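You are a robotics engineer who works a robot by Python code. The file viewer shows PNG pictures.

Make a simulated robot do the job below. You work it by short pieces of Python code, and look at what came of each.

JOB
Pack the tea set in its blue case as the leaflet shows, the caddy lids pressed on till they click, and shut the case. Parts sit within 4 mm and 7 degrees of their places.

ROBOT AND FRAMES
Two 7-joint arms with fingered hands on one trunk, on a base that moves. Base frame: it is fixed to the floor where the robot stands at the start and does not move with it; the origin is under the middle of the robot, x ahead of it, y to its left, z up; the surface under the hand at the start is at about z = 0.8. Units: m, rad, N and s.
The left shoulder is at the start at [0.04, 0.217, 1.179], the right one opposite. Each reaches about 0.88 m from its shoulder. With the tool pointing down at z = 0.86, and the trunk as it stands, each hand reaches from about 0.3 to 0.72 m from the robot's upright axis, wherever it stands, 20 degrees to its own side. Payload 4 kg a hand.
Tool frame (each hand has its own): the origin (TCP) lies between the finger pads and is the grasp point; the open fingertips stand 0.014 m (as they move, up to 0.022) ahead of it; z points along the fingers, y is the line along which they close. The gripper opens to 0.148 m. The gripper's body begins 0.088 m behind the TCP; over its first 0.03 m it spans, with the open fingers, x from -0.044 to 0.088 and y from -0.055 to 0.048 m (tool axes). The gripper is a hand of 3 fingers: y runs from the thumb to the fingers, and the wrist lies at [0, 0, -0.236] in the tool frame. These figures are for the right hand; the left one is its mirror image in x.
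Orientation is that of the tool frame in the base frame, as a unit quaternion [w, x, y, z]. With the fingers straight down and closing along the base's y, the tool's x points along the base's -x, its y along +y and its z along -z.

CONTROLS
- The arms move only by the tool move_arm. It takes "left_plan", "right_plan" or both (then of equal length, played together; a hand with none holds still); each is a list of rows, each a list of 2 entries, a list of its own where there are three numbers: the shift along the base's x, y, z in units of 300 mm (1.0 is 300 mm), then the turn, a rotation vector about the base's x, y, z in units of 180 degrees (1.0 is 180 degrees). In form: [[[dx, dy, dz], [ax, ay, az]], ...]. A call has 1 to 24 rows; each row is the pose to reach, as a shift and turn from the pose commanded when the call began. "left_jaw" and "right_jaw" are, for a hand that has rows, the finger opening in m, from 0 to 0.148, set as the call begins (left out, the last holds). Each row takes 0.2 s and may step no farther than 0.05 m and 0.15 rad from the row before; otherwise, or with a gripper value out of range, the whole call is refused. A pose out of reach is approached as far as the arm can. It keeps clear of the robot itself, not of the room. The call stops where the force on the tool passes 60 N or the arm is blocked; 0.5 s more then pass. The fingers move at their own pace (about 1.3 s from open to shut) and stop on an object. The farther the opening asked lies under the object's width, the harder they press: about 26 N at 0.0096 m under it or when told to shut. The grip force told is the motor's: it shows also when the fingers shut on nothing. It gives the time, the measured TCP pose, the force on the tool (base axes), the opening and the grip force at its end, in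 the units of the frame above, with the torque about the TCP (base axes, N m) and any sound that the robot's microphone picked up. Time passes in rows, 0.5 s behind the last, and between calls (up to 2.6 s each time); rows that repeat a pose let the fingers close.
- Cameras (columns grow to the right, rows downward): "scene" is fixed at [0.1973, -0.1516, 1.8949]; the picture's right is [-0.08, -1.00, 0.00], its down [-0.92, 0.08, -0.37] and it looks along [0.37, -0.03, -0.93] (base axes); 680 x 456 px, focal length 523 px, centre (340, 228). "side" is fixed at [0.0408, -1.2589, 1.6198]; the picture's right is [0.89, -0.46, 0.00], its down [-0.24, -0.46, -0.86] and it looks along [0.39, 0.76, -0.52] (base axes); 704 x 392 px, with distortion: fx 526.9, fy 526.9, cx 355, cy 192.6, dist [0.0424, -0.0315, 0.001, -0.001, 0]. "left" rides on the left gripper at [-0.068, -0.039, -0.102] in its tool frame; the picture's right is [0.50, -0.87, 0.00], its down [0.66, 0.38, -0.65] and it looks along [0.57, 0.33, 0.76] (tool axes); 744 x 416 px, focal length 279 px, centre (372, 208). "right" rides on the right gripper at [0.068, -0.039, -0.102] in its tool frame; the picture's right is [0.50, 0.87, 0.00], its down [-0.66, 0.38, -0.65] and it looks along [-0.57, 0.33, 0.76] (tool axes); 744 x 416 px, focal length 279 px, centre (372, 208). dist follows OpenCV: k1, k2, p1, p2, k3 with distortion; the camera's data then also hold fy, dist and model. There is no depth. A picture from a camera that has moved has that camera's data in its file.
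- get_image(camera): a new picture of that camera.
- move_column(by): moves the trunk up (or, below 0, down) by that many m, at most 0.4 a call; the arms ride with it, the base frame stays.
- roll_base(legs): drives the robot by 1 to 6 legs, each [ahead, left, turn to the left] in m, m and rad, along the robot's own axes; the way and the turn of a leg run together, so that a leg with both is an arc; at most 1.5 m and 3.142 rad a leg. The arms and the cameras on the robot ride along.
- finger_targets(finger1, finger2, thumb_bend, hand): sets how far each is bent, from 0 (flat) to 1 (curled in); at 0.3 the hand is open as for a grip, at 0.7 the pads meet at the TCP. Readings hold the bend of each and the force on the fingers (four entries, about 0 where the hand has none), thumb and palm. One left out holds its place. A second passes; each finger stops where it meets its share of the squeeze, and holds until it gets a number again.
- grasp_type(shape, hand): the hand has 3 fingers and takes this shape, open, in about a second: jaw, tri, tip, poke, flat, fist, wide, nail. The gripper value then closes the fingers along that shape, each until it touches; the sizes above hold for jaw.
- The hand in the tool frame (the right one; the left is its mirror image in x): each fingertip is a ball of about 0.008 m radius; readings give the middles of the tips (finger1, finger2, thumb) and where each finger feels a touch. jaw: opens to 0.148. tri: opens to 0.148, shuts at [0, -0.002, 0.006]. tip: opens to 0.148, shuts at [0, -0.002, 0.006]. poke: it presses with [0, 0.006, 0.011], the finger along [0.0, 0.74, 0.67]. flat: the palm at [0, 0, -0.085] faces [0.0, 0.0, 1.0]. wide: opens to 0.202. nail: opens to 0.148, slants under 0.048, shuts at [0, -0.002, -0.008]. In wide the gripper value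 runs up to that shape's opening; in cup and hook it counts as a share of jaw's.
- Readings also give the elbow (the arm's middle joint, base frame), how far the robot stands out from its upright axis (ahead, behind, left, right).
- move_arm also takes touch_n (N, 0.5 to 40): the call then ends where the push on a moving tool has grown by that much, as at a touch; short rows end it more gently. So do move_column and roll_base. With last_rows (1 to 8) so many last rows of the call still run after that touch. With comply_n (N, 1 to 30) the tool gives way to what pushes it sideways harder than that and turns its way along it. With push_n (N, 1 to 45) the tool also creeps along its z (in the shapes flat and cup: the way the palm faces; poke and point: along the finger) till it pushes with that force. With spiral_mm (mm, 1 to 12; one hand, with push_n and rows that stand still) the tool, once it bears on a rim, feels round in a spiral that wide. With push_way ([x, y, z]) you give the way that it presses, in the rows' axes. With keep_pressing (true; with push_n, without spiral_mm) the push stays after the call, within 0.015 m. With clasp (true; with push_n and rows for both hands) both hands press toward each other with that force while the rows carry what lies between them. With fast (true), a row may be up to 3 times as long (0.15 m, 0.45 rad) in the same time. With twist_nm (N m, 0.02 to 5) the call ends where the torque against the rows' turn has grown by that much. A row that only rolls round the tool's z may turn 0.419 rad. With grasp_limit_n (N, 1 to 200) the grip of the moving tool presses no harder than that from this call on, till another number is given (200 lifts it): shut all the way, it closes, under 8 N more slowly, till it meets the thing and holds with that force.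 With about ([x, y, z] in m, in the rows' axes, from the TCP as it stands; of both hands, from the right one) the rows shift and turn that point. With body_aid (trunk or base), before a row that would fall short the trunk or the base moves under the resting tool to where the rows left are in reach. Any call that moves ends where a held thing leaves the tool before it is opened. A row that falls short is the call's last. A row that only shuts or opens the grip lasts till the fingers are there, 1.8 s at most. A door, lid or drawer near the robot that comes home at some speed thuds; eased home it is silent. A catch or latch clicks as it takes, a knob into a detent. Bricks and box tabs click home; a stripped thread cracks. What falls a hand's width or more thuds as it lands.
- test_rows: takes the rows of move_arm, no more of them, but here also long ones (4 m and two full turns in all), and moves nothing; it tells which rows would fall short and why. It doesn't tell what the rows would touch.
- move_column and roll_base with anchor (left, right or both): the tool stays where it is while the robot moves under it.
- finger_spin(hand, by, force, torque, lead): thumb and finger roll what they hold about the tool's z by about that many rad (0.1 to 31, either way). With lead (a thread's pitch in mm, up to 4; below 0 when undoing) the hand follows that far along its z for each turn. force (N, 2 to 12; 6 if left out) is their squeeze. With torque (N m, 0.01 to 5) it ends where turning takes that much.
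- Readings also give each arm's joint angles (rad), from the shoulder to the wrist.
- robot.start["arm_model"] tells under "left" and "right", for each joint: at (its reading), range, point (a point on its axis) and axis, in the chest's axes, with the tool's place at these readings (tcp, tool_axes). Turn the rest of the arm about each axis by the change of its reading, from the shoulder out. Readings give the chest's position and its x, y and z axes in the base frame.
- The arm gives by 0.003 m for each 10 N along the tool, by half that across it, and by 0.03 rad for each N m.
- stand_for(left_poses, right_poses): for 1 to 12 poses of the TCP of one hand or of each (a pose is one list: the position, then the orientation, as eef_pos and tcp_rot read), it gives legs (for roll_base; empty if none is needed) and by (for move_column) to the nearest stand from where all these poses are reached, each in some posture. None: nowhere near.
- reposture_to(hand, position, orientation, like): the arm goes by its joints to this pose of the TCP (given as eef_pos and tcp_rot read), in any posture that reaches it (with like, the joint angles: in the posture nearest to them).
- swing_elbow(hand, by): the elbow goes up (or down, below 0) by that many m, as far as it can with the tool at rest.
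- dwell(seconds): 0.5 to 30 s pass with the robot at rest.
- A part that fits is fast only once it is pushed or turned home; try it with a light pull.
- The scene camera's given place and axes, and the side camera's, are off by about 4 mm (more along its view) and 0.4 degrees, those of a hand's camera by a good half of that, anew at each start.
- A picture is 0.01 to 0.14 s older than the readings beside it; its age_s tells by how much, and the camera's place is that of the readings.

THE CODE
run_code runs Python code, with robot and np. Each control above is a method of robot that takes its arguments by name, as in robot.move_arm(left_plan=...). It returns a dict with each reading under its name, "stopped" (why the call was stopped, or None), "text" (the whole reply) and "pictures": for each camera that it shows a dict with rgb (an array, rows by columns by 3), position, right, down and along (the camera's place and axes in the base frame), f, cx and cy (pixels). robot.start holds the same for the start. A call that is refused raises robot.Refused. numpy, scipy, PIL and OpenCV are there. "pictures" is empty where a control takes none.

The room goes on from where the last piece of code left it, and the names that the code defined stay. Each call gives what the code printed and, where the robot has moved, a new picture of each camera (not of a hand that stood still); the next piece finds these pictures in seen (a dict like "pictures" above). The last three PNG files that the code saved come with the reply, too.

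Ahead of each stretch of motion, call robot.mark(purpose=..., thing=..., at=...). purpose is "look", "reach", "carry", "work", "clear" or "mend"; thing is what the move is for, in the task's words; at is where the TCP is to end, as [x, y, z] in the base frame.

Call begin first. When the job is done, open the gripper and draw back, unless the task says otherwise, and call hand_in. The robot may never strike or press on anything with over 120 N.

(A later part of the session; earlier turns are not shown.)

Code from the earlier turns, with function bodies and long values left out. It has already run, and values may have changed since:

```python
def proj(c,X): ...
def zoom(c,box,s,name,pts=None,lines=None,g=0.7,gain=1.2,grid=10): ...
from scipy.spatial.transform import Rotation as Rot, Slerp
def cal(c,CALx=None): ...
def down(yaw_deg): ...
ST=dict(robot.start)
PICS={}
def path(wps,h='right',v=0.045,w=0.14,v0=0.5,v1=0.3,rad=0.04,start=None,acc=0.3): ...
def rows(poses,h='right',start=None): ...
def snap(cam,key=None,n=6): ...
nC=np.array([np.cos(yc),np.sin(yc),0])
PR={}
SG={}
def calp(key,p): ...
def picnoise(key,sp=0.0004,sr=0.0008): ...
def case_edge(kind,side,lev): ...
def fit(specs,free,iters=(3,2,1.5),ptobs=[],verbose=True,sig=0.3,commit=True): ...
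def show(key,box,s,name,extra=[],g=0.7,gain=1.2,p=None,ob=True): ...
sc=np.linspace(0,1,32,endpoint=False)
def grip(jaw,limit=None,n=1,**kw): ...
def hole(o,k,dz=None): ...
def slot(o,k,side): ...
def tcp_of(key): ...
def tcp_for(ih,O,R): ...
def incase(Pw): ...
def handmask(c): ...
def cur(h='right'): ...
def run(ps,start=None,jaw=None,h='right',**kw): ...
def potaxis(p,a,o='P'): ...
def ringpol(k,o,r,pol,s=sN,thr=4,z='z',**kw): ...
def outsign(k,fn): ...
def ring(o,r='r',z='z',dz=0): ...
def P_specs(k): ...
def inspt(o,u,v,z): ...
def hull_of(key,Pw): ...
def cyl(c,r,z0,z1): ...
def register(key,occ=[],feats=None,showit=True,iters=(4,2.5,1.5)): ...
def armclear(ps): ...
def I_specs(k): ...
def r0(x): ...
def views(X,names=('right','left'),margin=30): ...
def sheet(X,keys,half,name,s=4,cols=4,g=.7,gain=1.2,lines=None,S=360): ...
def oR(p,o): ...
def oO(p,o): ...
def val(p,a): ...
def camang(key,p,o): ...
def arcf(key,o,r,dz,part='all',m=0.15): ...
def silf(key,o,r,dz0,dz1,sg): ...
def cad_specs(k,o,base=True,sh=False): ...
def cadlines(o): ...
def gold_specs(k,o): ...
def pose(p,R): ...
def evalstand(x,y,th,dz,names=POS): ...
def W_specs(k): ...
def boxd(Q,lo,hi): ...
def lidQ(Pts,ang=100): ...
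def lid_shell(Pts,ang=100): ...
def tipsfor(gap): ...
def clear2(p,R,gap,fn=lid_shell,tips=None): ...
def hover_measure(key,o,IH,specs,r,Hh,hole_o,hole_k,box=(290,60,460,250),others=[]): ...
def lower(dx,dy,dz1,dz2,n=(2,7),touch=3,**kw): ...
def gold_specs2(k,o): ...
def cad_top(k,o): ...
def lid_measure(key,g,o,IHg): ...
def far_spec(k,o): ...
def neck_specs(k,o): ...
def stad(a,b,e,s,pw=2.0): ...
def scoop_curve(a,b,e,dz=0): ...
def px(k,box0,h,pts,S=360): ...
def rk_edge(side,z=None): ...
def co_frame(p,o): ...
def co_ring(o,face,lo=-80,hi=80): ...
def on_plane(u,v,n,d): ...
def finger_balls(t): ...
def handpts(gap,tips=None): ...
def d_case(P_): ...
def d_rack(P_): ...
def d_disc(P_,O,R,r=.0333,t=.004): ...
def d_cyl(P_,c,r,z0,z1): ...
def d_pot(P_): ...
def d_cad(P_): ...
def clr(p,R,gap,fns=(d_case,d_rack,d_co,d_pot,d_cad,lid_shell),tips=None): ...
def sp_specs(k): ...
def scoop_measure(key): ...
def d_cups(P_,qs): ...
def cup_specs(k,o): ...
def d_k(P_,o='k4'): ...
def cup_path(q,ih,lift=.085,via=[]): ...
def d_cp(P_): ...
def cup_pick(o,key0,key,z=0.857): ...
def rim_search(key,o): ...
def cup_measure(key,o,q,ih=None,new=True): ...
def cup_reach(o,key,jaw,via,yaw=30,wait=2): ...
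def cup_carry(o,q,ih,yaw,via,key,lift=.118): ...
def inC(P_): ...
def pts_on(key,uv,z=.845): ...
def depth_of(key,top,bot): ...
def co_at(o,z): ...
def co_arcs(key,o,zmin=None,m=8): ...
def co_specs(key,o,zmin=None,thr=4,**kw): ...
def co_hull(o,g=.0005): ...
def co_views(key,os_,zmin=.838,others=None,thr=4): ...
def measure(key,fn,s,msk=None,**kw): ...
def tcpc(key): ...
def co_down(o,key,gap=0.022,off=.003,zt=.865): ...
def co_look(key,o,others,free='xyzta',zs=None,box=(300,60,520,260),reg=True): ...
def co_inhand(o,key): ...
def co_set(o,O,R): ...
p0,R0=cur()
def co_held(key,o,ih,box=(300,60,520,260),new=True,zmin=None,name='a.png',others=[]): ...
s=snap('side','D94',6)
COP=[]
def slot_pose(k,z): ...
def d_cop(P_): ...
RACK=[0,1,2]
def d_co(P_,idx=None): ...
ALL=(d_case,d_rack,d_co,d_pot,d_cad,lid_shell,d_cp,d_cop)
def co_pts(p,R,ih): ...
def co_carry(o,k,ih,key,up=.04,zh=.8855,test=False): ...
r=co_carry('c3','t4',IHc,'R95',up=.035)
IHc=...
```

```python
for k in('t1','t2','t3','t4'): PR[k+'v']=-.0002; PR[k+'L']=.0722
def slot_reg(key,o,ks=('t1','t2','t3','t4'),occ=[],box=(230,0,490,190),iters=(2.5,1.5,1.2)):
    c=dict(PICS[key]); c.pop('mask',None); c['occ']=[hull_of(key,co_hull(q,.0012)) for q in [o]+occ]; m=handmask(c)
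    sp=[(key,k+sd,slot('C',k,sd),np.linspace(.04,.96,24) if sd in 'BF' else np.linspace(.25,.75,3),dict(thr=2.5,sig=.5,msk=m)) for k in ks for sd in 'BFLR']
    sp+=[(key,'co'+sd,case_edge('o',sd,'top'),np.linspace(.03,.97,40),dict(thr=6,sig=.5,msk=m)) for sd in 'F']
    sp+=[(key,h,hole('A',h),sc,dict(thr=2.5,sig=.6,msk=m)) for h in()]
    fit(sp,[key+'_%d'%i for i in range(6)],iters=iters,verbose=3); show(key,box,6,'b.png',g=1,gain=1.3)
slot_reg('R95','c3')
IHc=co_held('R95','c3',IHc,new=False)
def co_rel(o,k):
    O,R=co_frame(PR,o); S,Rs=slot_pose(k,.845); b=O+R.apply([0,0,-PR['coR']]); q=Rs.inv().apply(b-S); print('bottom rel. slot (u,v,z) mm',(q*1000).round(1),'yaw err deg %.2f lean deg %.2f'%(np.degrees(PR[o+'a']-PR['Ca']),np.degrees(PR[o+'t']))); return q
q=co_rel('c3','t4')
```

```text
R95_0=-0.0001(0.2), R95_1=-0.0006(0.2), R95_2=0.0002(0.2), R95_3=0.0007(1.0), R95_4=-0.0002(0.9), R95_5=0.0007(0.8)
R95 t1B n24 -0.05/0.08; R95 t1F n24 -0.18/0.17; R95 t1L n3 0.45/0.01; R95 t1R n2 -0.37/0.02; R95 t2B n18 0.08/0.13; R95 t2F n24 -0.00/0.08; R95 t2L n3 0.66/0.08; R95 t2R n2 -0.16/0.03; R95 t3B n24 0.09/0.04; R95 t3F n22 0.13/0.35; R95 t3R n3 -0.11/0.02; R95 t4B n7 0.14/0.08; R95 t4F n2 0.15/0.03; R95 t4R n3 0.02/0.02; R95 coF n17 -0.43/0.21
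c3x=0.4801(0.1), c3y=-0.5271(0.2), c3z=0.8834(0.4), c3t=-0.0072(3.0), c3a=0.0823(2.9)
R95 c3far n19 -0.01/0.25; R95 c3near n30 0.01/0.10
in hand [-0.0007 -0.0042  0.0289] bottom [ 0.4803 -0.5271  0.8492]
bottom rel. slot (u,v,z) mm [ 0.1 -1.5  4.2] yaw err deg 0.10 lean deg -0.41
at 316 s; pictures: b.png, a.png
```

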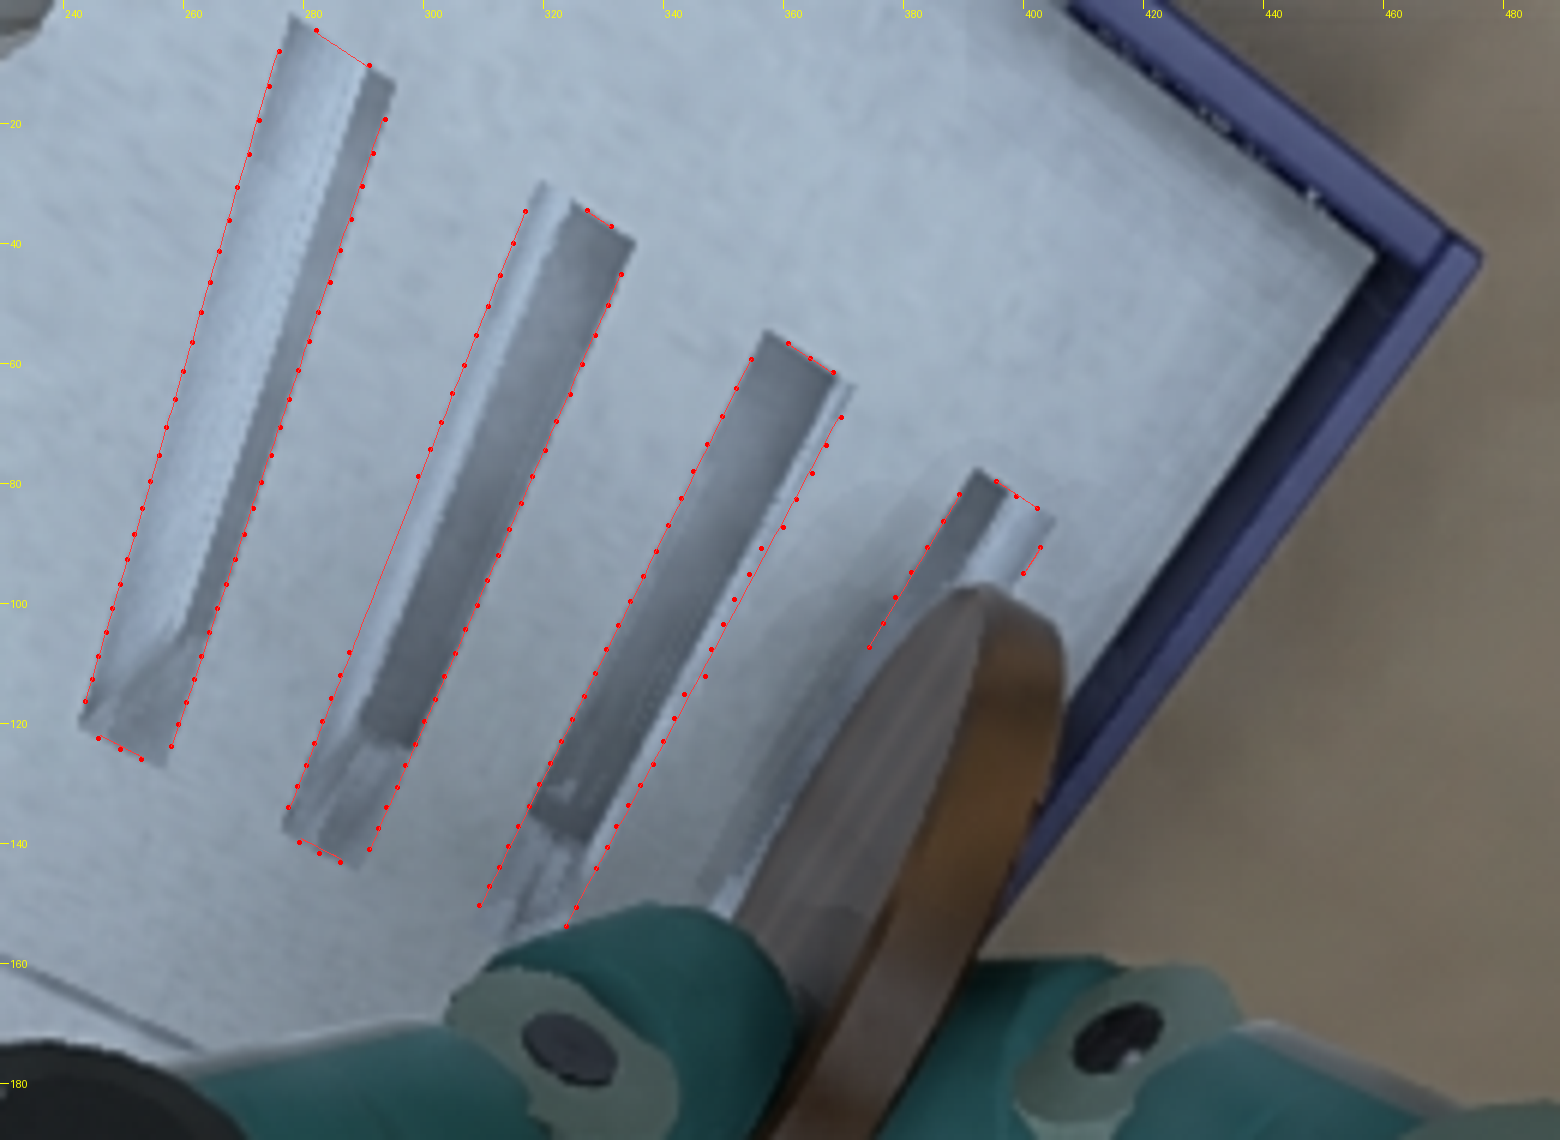

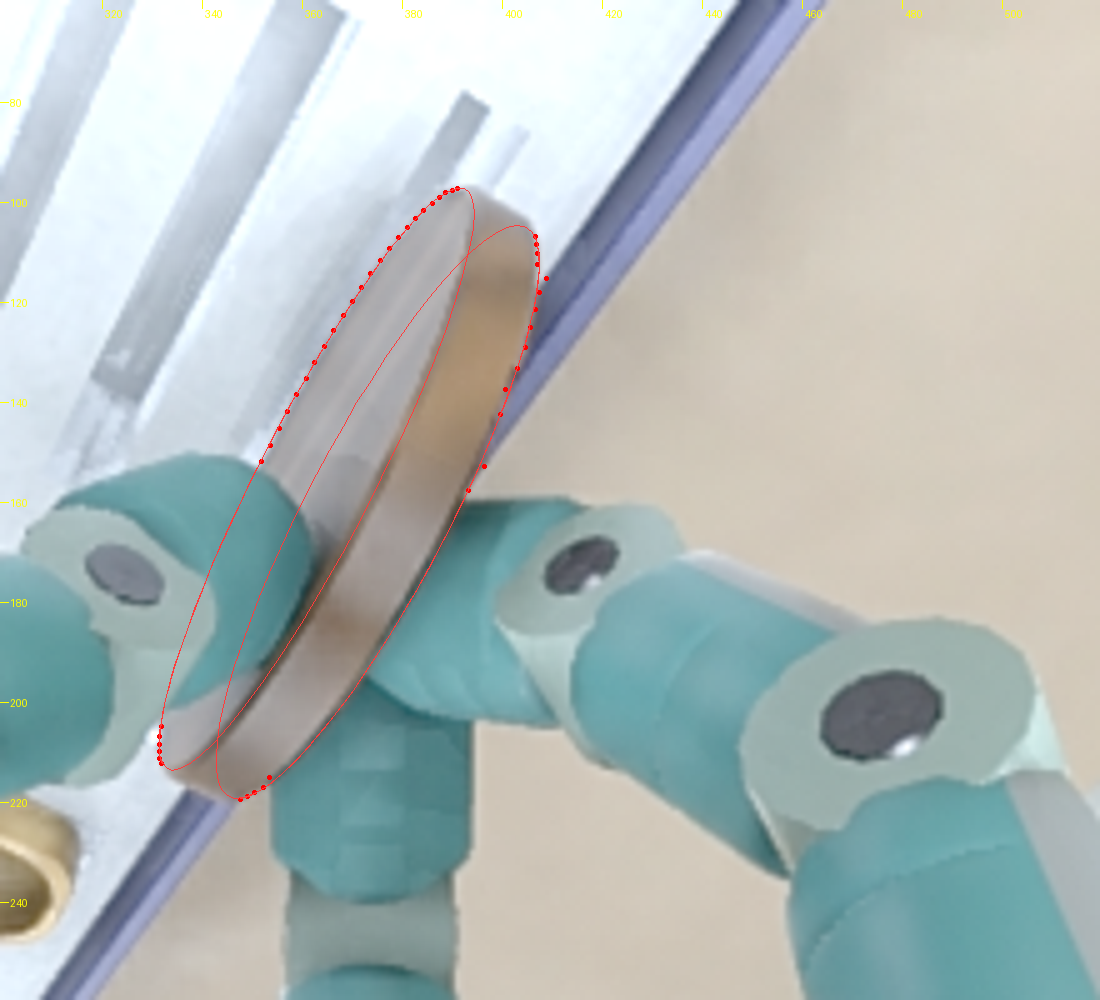

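```python
r=lower(0.0,0.001,0.007,0.0358,(2,6),touch=2)
c=snap('right','R96',8); picnoise('R96',0.0008,0.001); PICS['R96']['mask']=handmask(c)
pt,Rt=tcp_of('R96'); co_set('c3',pt+Rt.apply(IHc[0]),Rt*IHc[1])
slot_reg('R96','c3',ks=('t1','t2','t3'),box=(200,0,490,220))
IHc=co_held('R96','c3',IHc,new=False,zmin=.847); q=co_rel('c3','t4')
```

```text
t 317.7 stopped: None | pos [ 0.4742 -0.527   0.8787] yaw 95.2 z [ 0.058  0.007 -0.998] F [-0.4, -0.1, 0.2] M [0.02, -0.04, 0.03] gap 0.0092 grip 8.6 ff [8.8, 0.0, 0.0, 0.0, 8.2, 0.1]
   q [ 1.82  2.02 -1.92  1.82 -2.24  1.7  -0.27] tips [[0.0048, 0.0051, 0.0047], [-0.0074, 0.0052, 0.0045], [-0.0008, -0.0147, 0.0056]]
   >> right_touch: [[0.0023, 0.0022, 0.0051], -, [-0.0007, -0.0091, 0.0052]] | right joints allow a turn about the tool's z of: [3.665, -2.793]
moved [-0.0013  0.0011 -0.0348]
R96_0=0.0006(0.2), R96_1=0.0003(0.2), R96_2=0.0009(0.2), R96_3=0.0004(1.0), R96_4=-0.0001(0.9), R96_5=0.0007(0.9)
R96 t1B n16 -0.07/0.07; R96 t1F n24 -0.11/0.02; R96 t1L n3 0.76/0.01; R96 t1R n3 -0.16/0.00; R96 t2B n24 0.13/0.07; R96 t2F n23 -0.02/0.05; R96 t2L n2 0.82/0.05; R96 t2R n2 -0.08/0.04; R96 t3B n18 0.15/0.06; R96 t3F n8 0.34/0.32; R96 t3R n3 -0.05/0.01; R96 coF n4 -0.96/0.06
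c3x=0.4791(0.5), c3y=-0.5258(0.7), c3z=0.8481(0.9), c3t=0.0006(12.6), c3a=0.0752(4.8)
R96 c3far n17 0.02/0.13; R96 c3n1 n6 -0.04/0.08
in hand [-0.0016 -0.0038  0.0296] bottom [ 0.479  -0.5258  0.8139]
bottom rel. slot (u,v,z) mm [ -1.   -0.1 -31.1] yaw err deg -0.31 lean deg 0.04
at 318 s; pictures: scene, right, side, b.png, a.png
```

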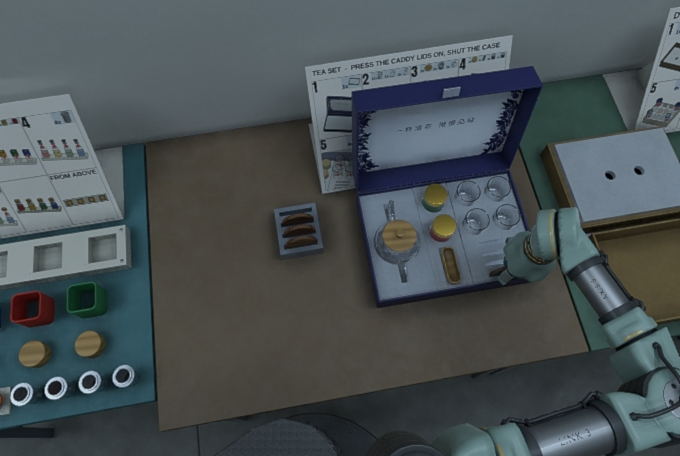

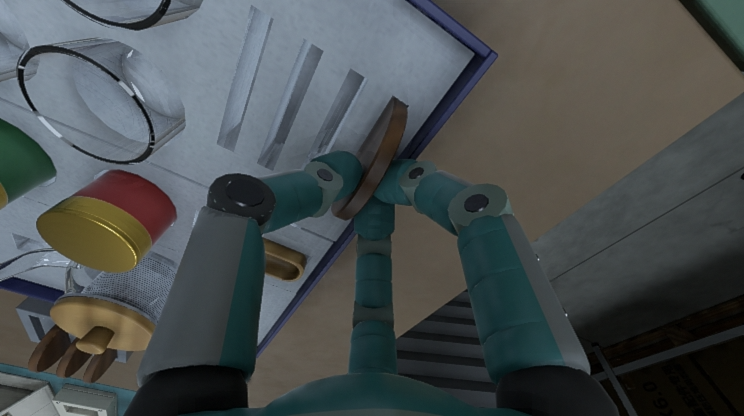

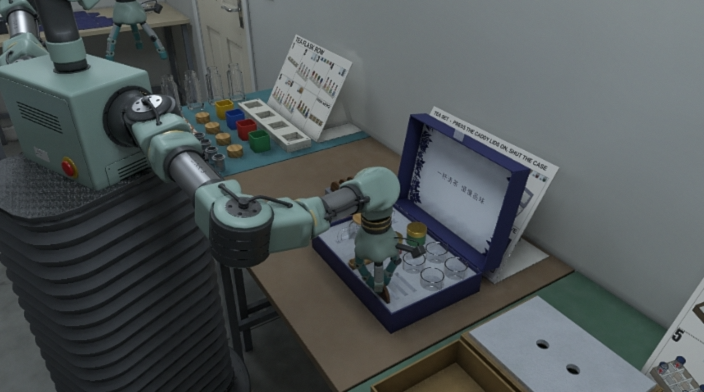

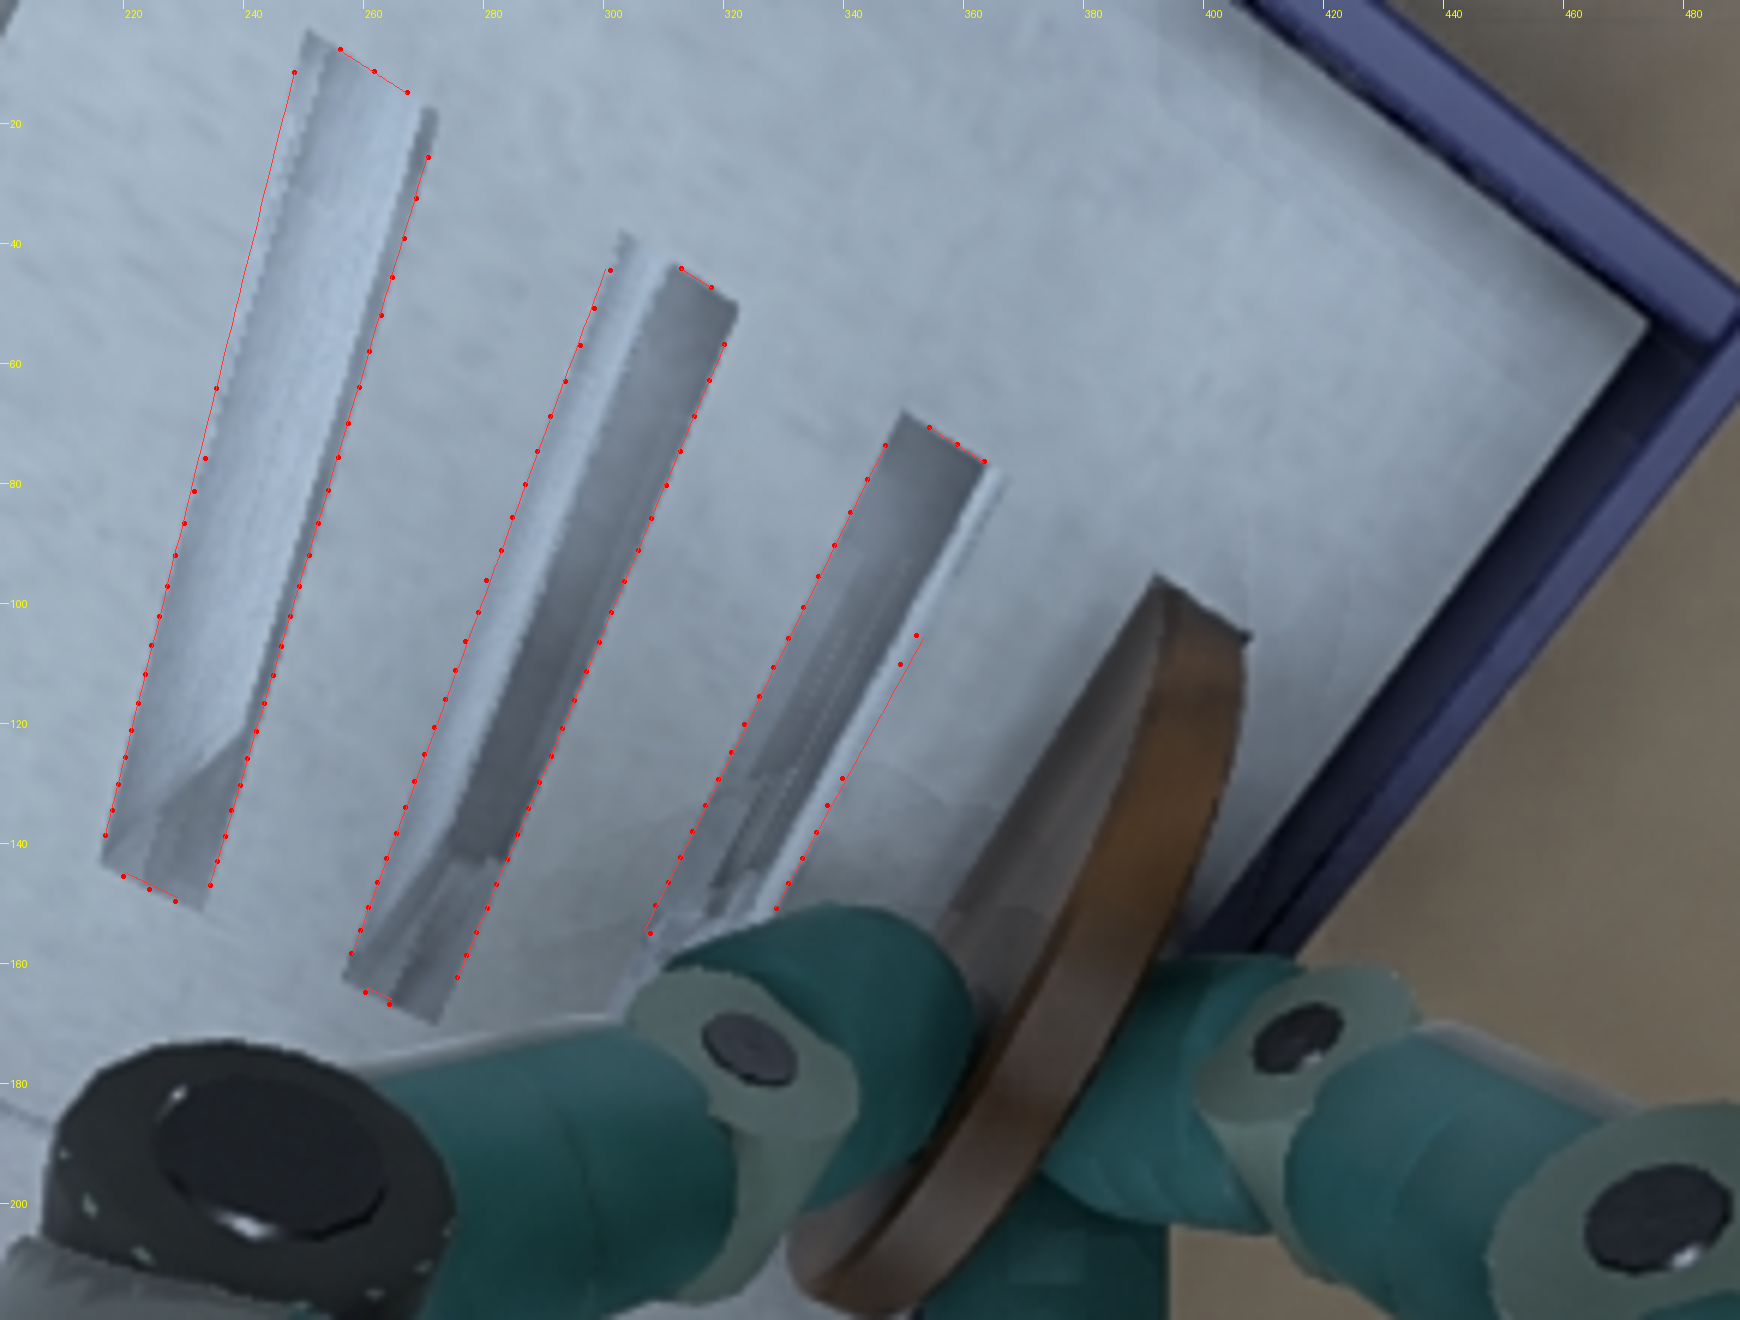

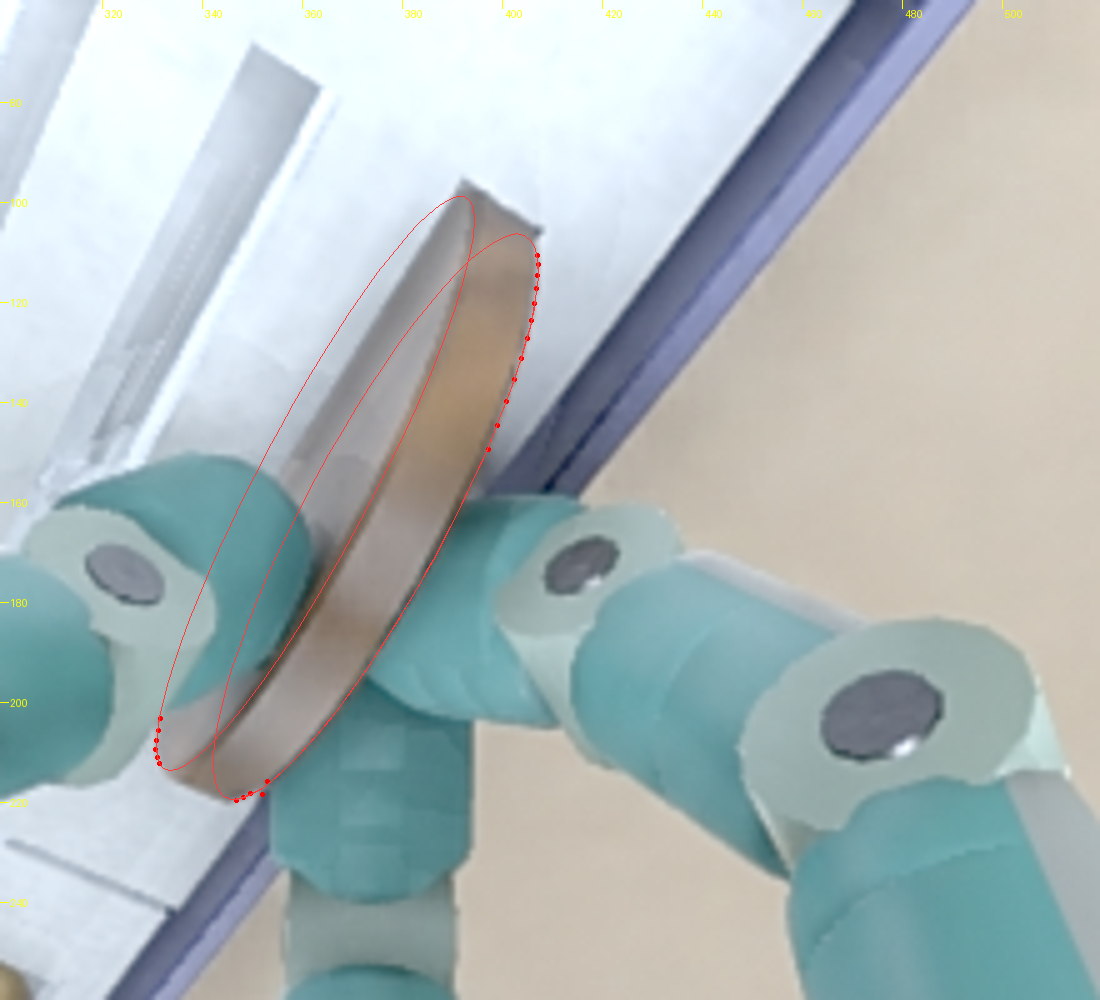

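```python
def co_reach(o,key,jaw,back=0.,wait=2,zh=.896,off=.0043):
    p0,R0=cur(); O,R=co_frame(PR,o); n=R.apply([1,0,0]); G=co_at(o,.865)-n*off; Rq=down(90+np.degrees(PR[o+'a']))
    robot.mark(purpose='reach',thing='coaster',at=[float(G[0]),float(G[1]),0.872])
    p1=p0+nC*back+[0,0,.0006]
    wps=[(p1+[0,0,0.062],R0,0.03),([0.545,-0.30,0.955],Rq,0.08),([G[0]-.003,G[1]-.006,0.95],Rq,0.03),([G[0],G[1],zh+.012],Rq,.005),([G[0],G[1],zh],Rq)]
    ps=[(p0+(p1-p0)*(i+1)/wait,R0) for i in range(wait)]+path(wps,v0=0.2,v1=0.15,start=(p1,R0))
    m=[min(clr(p,R_,jaw,ALL).values()) for p,R_ in ps]; print(len(ps),m,armclear(ps)); t=robot.test_rows(right_plan=rows(ps))['text']
    if 'every row is in reach' not in t or min(m[wait+2:-2])<5: print(t); return False
    run(ps,jaw=jaw); return True
COP.append(('c3','t4')); RACK=[0,1,2]
ok=co_reach('c2','R97',0.022)
if ok:
    pt,Rt=co_look('R97','c2',['c0','c1'])
    s=snap('side','D97',6); zoom(s,(340,230,480,330),8,'b.png')
    O,R=co_frame(PR,'c1'); print((R.inv().apply(pt+Rt.apply(ST['right_fingertips'])-O)*1000).round(1))
```

```text
17 [0.8, 0.8, 2.0, 22.7, 45.9, 59.5, 57.3, 55.3, 38.0, 35.7, 44.9, 61.9, 52.4, 42.7, 40.0, 18.1, 9.0] [0.0427 0.0714]
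t 322.4 stopped: None | pos [ 0.6312 -0.1061  0.8966] yaw 95.1 z [ 0.003  0.    -1.   ] F [0.2, 0.3, -0.4] M [-0.02, -0.03, -0.03] gap 0.0208 grip 0.0 ff [0.1, 0.0, 0.0, 0.0, 0.0, 0.0]
   q [ 1.56  0.89 -1.71  1.52 -2.09  1.7   0.53] tips [[0.0163, 0.0085, 0.0066], [-0.0159, 0.0102, 0.0063], [-0.0001, -0.0188, 0.0061]]
   >> right joints allow a turn about the tool's z of: [2.793, -3.491]
R97_0=0.0016(0.2), R97_1=-0.0001(0.2), R97_2=-0.0003(0.4), R97_3=0.0001(1.0), R97_4=0.0003(1.0), R97_5=0.0003(1.0)
R97 c0far n22 0.03/0.06; R97 c0n1 n6 -0.03/0.10; R97 c1far n19 -0.11/0.14
c2x=0.6339(0.4), c2y=-0.1040(0.4), c2z=0.8417(0.5), c2t=-0.0172(12.5), c2a=0.0864(8.2)
R97 c2far n34 0.01/0.07
tcp [ 0.6295 -0.1058  0.8954] raw [ 0.6306 -0.1046  0.8953] tips in coaster frame [[-12.3, -17.6, 47.3], [-14.0, 14.6, 47.6], [15.0, -1.2, 47.4]]
[[ 12.8 -18.1  47. ]
 [ 11.2  14.1  47.2]
 [ 40.2  -1.8  47.7]]
at 322 s; pictures: scene, right, side, a.png, b.png
```

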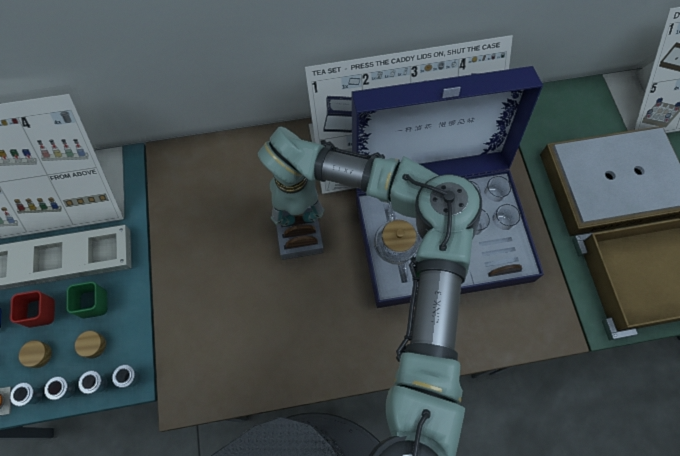

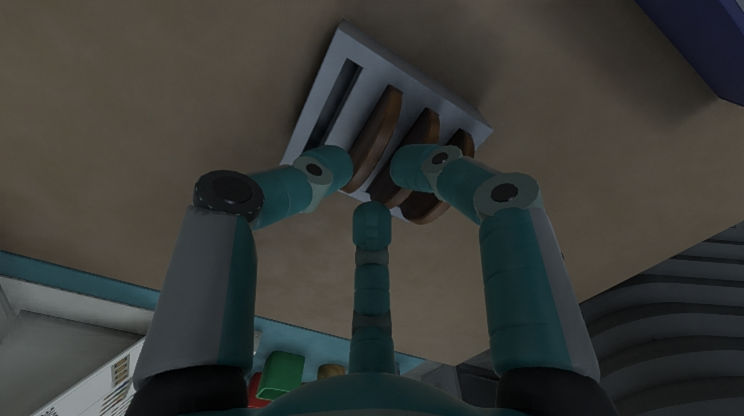

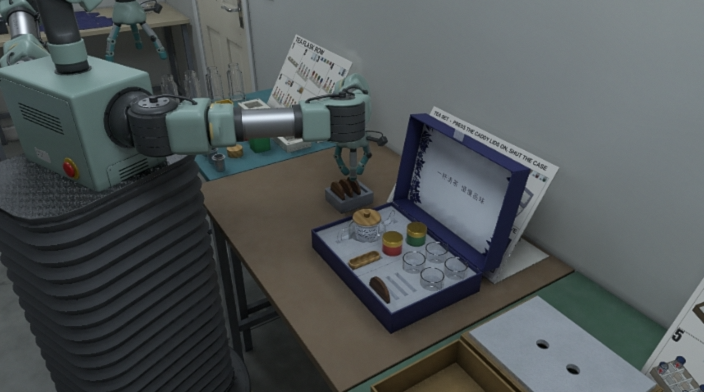

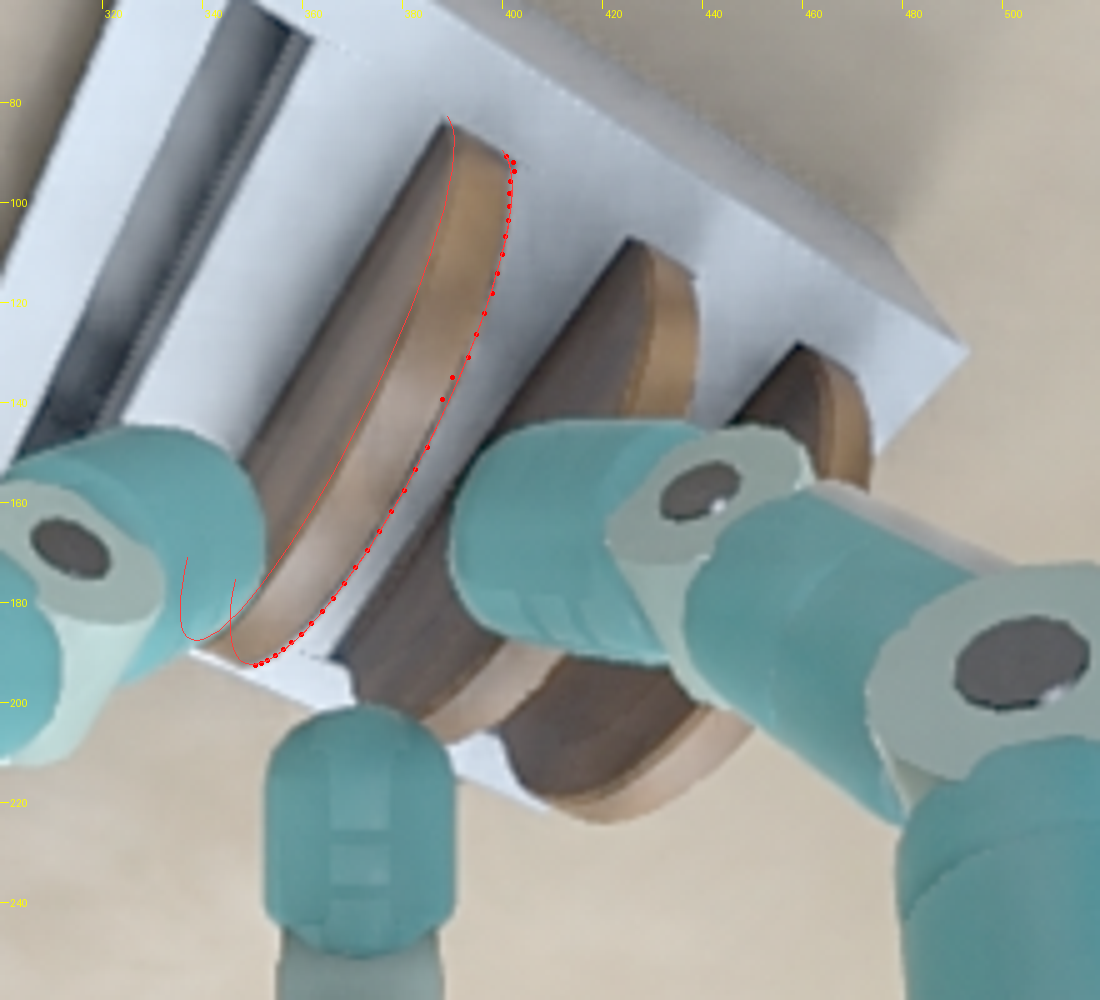

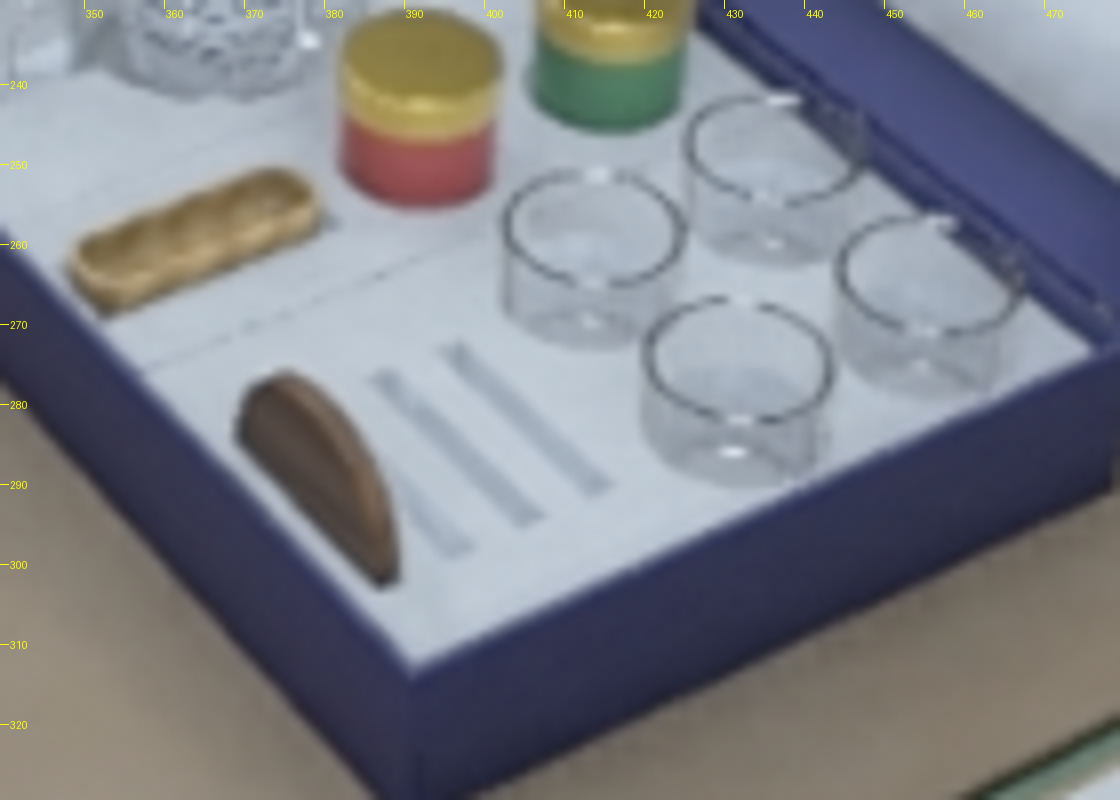

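```python
def co_pick(o,dx,dy,dz,key,others):
    r=lower(dx,dy,0.003,dz,(1,6),touch=3)
    if r['stopped'] or max(ST['right_finger forces'])>1.5: return None
    r=grip(0.0,limit=9,n=2)
    pt,Rt=co_look(key,o,others); ff=ST['right_finger forces']
    if ff[4]<4 or max(ff[:2])<4 or not .007<ST['right_finger_gap']<.012: return None
    ih=co_inhand(o,key); print(ih[0]); return ih
IHc=co_pick('c2',-0.001,0.0013,0.0228,'R98',['c0'])
```

```text
t 324.3 stopped: None | pos [ 0.6291 -0.1028  0.8738] yaw 94.9 z [ 0.003  0.    -1.   ] F [0.0, 0.4, -0.2] M [-0.01, 0.0, 0.0] gap 0.0208 grip 0.0 ff [0.1, 0.1, 0.1, 0.0, 0.0, 0.0]
   q [ 1.51  0.88 -1.71  1.52 -2.1   1.65  0.56] tips [[0.0163, 0.0085, 0.0066], [-0.0159, 0.0102, 0.0063], [-0.0001, -0.0188, 0.0061]]
   >> right joints allow a turn about the tool's z of: [2.793, -3.665]
moved [-0.0021  0.0033 -0.0228]
t 325.5 stopped: None | pos [ 0.6284 -0.1034  0.8725] yaw 95.1 z [ 0.003  0.    -1.   ] F [0.4, 0.4, -0.2] M [0.01, -0.05, -0.02] gap 0.0072 grip 9.1 ff [6.8, 6.7, 0.0, 0.1, 9.6, 0.0]
   q [ 1.5   0.88 -1.71  1.52 -2.1   1.65  0.56] tips [[0.0065, 0.0063, 0.0052], [-0.0063, 0.0059, 0.0052], [0.0002, -0.013, 0.0064]]
   >> left_mean force: [-0.01, 0.05, 0.29] | right_mean force: [-0.22, -0.02, 0.22] | right_touch: [[0.0049, 0.0028, 0.0056], [-0.004, 0.0016, 0.0054], [-0.0005, -0.0084, 0.0061]] | right joints allow a turn about the tool's z of: [2.793, -3.665]
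R98_0=0.0003(0.2), R98_1=-0.0010(0.2), R98_2=0.0005(0.4), R98_3=0.0003(1.0), R98_4=-0.0000(1.0), R98_5=-0.0000(1.0)
R98 c0far n21 0.09/0.19; R98 c0n1 n5 -0.04/0.05
c2x=0.6321(0.4), c2y=-0.1031(0.4), c2z=0.8417(0.4), c2t=0.0161(13.9), c2a=0.0923(3.5)
R98 c2far n21 -0.05/0.23; R98 c2n1 n5 -0.11/0.21
tcp [ 0.6275 -0.1042  0.8714] raw [ 0.6275 -0.1037  0.8725] tips in coaster frame [[-11.4, -7.1, 24.3], [-10.9, 5.7, 24.3], [8.0, -0.9, 23.5]]
[-0.0007 -0.0046  0.0297]
at 326 s; pictures: scene, right, side, a.png
```

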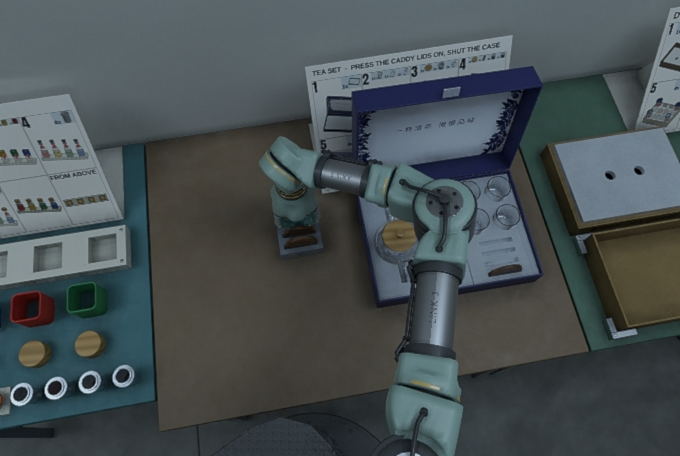

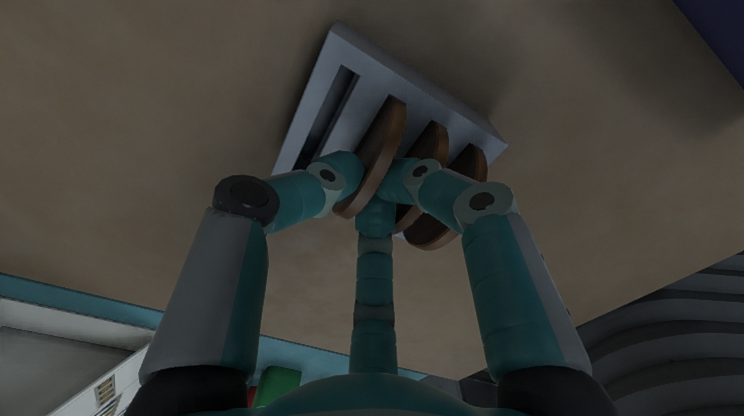

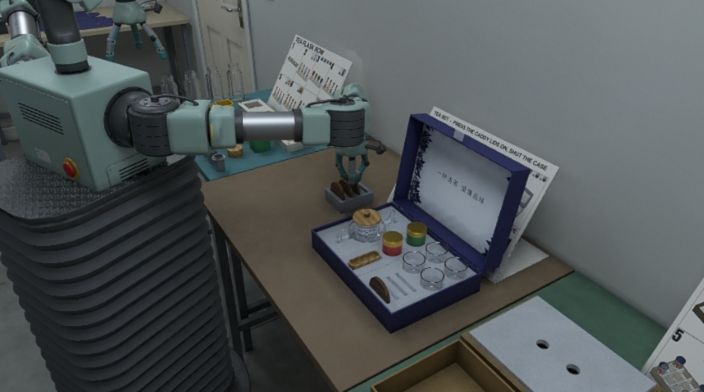

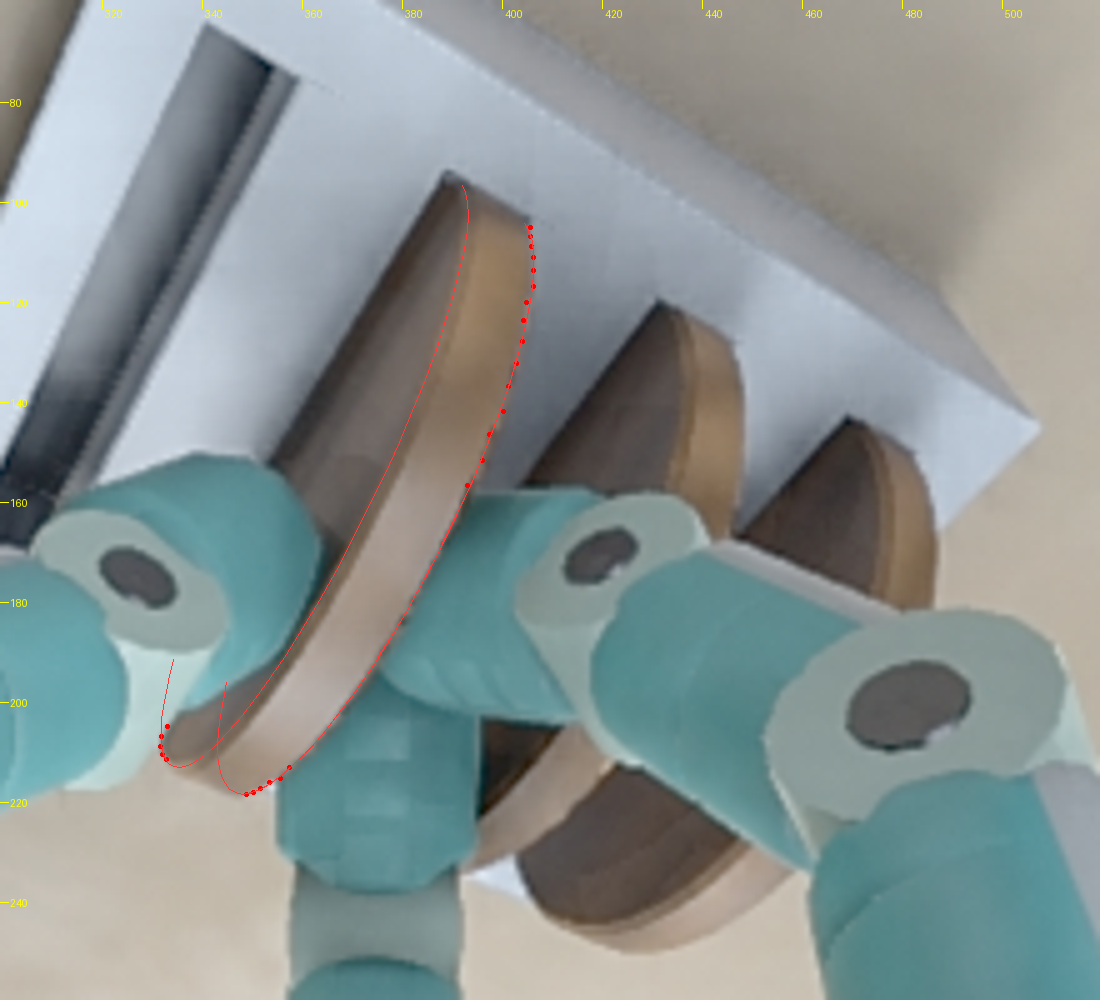

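```python
def co_lean(ih,t):
    R=cur()[1]; n=(R*ih[1]).apply([1,0,0]); a=np.arctan2(n[1],n[0]); R2=Rot.from_euler('z',a)*Rot.from_euler('y',t); top=ih[0]+ih[1].apply([0,0,.024]); r2=R.inv()*R2
    return top-r2.apply([0,0,.024]),r2
def co_hover(key,o,k,ih):
    ih=co_held(key,o,ih,others=[q for q,_ in COP])
    ks=[t for t in('t1','t2','t3','t4') if t not in [s for _,s in COP]]
    slot_reg(key,o,ks=ks,occ=[q for q,_ in COP],box=(230,0,520,220))
    ih=co_held(key,o,ih,new=False,others=[q for q,_ in COP]); return ih,co_rel(o,k)
co_set('c3',*slot_pose('t4',.8472))
RACK=[0,1]; IHc=co_lean(IHc,0.03)
r=co_carry('c2','t3',IHc,'R99',up=.085)
if r: IHc,q=co_hover('R99','c2','t3',IHc)
```

```text
16 [2.7, 25.0, 53.6, 59.3, 75.4, 89.9, 77.3, 70.9, 74.4, 92.4, 96.5, 107.4, 87.3, 55.4, 32.0, 20.9] [16, 16, 20, 36, 59, 57, 36, 22, 29, 47, 53, 71, 45, 17, 15, 15] [0.0485 0.0697]
every row is in reach
right fingertips at the last pose, as now bent (base frame): [[0.493, -0.532, 0.91], [0.492, -0.519, 0.91], [0.511, -0.524, 0.91]]
at 326 s; pictures: scene, side
```

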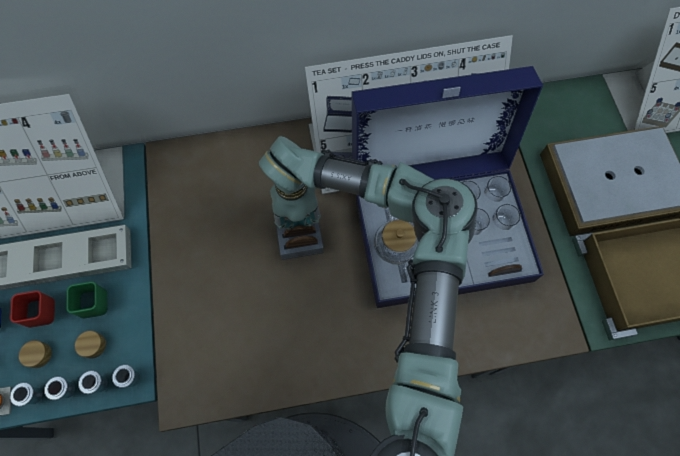

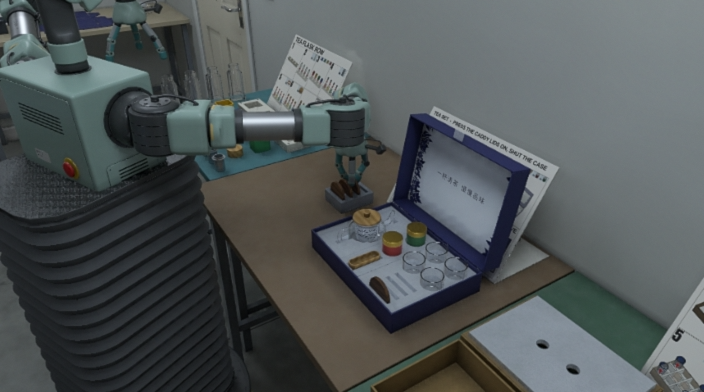

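```python
def co_carry(o,k,ih,key,up=.085,zh=.8855,test=False):
    p0,R0=cur(); O,R=slot_pose(k,zh); pT,Rq=tcp_for(ih,O,R)
    wps=[(p0+[0,0,up],R0,0.015),([min(p0[0]-.02,.60),p0[1]-.05,0.985],R0,0.06),([pT[0]+.004,pT[1]+.02,.995],Rq,0.05),(pT+[0,0,.03],Rq,.01),(pT,Rq)]
    ps=path(wps,v=0.045,v0=0.15,v1=0.2,acc=.2); m=[min(clr(p,R_,0.012,ALL).values()) for p,R_ in ps]
    mf=[round(min(f(co_pts(p,R_,ih)).min() for f in ALL if f is not d_rack)*1000) for p,R_ in ps]; print(len(ps),m,mf,armclear(ps),[round(p[2],3) for p,_ in ps[:5]])
    t=robot.test_rows(right_plan=rows(ps))['text']
    if test or 'every row is in reach' not in t or min(mf)<8 or min(m[2:])<8: print(t); return None
    robot.mark(purpose='carry',thing='coaster',at=[float(pT[0]),float(pT[1]),float(pT[2]-.038)])
    return run(ps)
r=co_carry('c2','t3',IHc,'R99')
if r: IHc,q=co_hover('R99','c2','t3',IHc)
```

```text
17 [0.8, 11.5, 36.2, 52.3, 52.5, 68.8, 78.1, 71.6, 71.2, 81.0, 93.7, 100.5, 98.7, 74.5, 48.9, 30.4, 20.9] [16, 16, 16, 23, 44, 69, 48, 29, 22, 37, 47, 59, 59, 31, 16, 15, 15] [0.0481 0.0681] [np.float64(0.881), np.float64(0.899), np.float64(0.925), np.float64(0.959), np.float64(0.978)]
t 329.6 stopped: None | pos [ 0.4971 -0.5255  0.9148] yaw 94.1 z [ 0.028  0.001 -1.   ] F [-0.4, 0.2, 0.6] M [-0.04, 0.0, 0.04] gap 0.0076 grip 8.8 ff [7.7, 7.2, 0.0, 0.1, 12.1, 0.0]
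   q [ 1.94  1.95 -1.87  1.76 -2.34  1.96 -0.39] tips [[0.0075, 0.0034, 0.0041], [-0.0072, 0.0042, 0.0056], [-0.0004, -0.015, 0.005]]
   >> right_touch: [[0.0062, -0.001, 0.0066], [-0.0049, -0.0012, 0.0067], [-0.0007, -0.0095, 0.0058]] | right joints allow a turn about the tool's z of: [3.665, -2.793]
c2x=0.5029(0.1), c2y=-0.5243(0.3), c2z=0.8850(0.5), c2t=0.0444(3.1), c2a=0.0829(2.6)
R99 c2far n19 0.02/0.30; R99 c2near n30 -0.03/0.07
in hand [-0.0012 -0.0048  0.0301] bottom [ 0.5014 -0.5244  0.8509]
R99_0=-0.0002(0.2), R99_1=-0.0004(0.3), R99_2=0.0010(0.3), R99_3=0.0001(1.0), R99_4=0.0002(0.9), R99_5=-0.0002(0.9)
R99 t1B n13 0.02/0.06; R99 t1F n24 -0.13/0.05; R99 t1L n3 0.66/0.09; R99 t1R n3 -0.15/0.07; R99 t2B n24 -0.03/0.06; R99 t2F n22 0.63/0.47; R99 t2L n3 0.27/0.41; R99 t2R n3 -0.06/0.02; R99 t3B n16 0.03/0.14; R99 t3F n3 -0.24/0.10
c2x=0.5029(0.1), c2y=-0.5240(0.3), c2z=0.8839(0.5), c2t=0.0445(3.1), c2a=0.0832(2.6)
R99 c2far n19 0.02/0.30; R99 c2near n30 -0.03/0.07
in hand [-0.0012 -0.0048  0.0301] bottom [ 0.5014 -0.5241  0.8498]
bottom rel. slot (u,v,z) mm [-1.7 -0.2  4.8] yaw err deg 0.15 lean deg 2.55
at 330 s; pictures: scene, right, side, b.png, a.png
```

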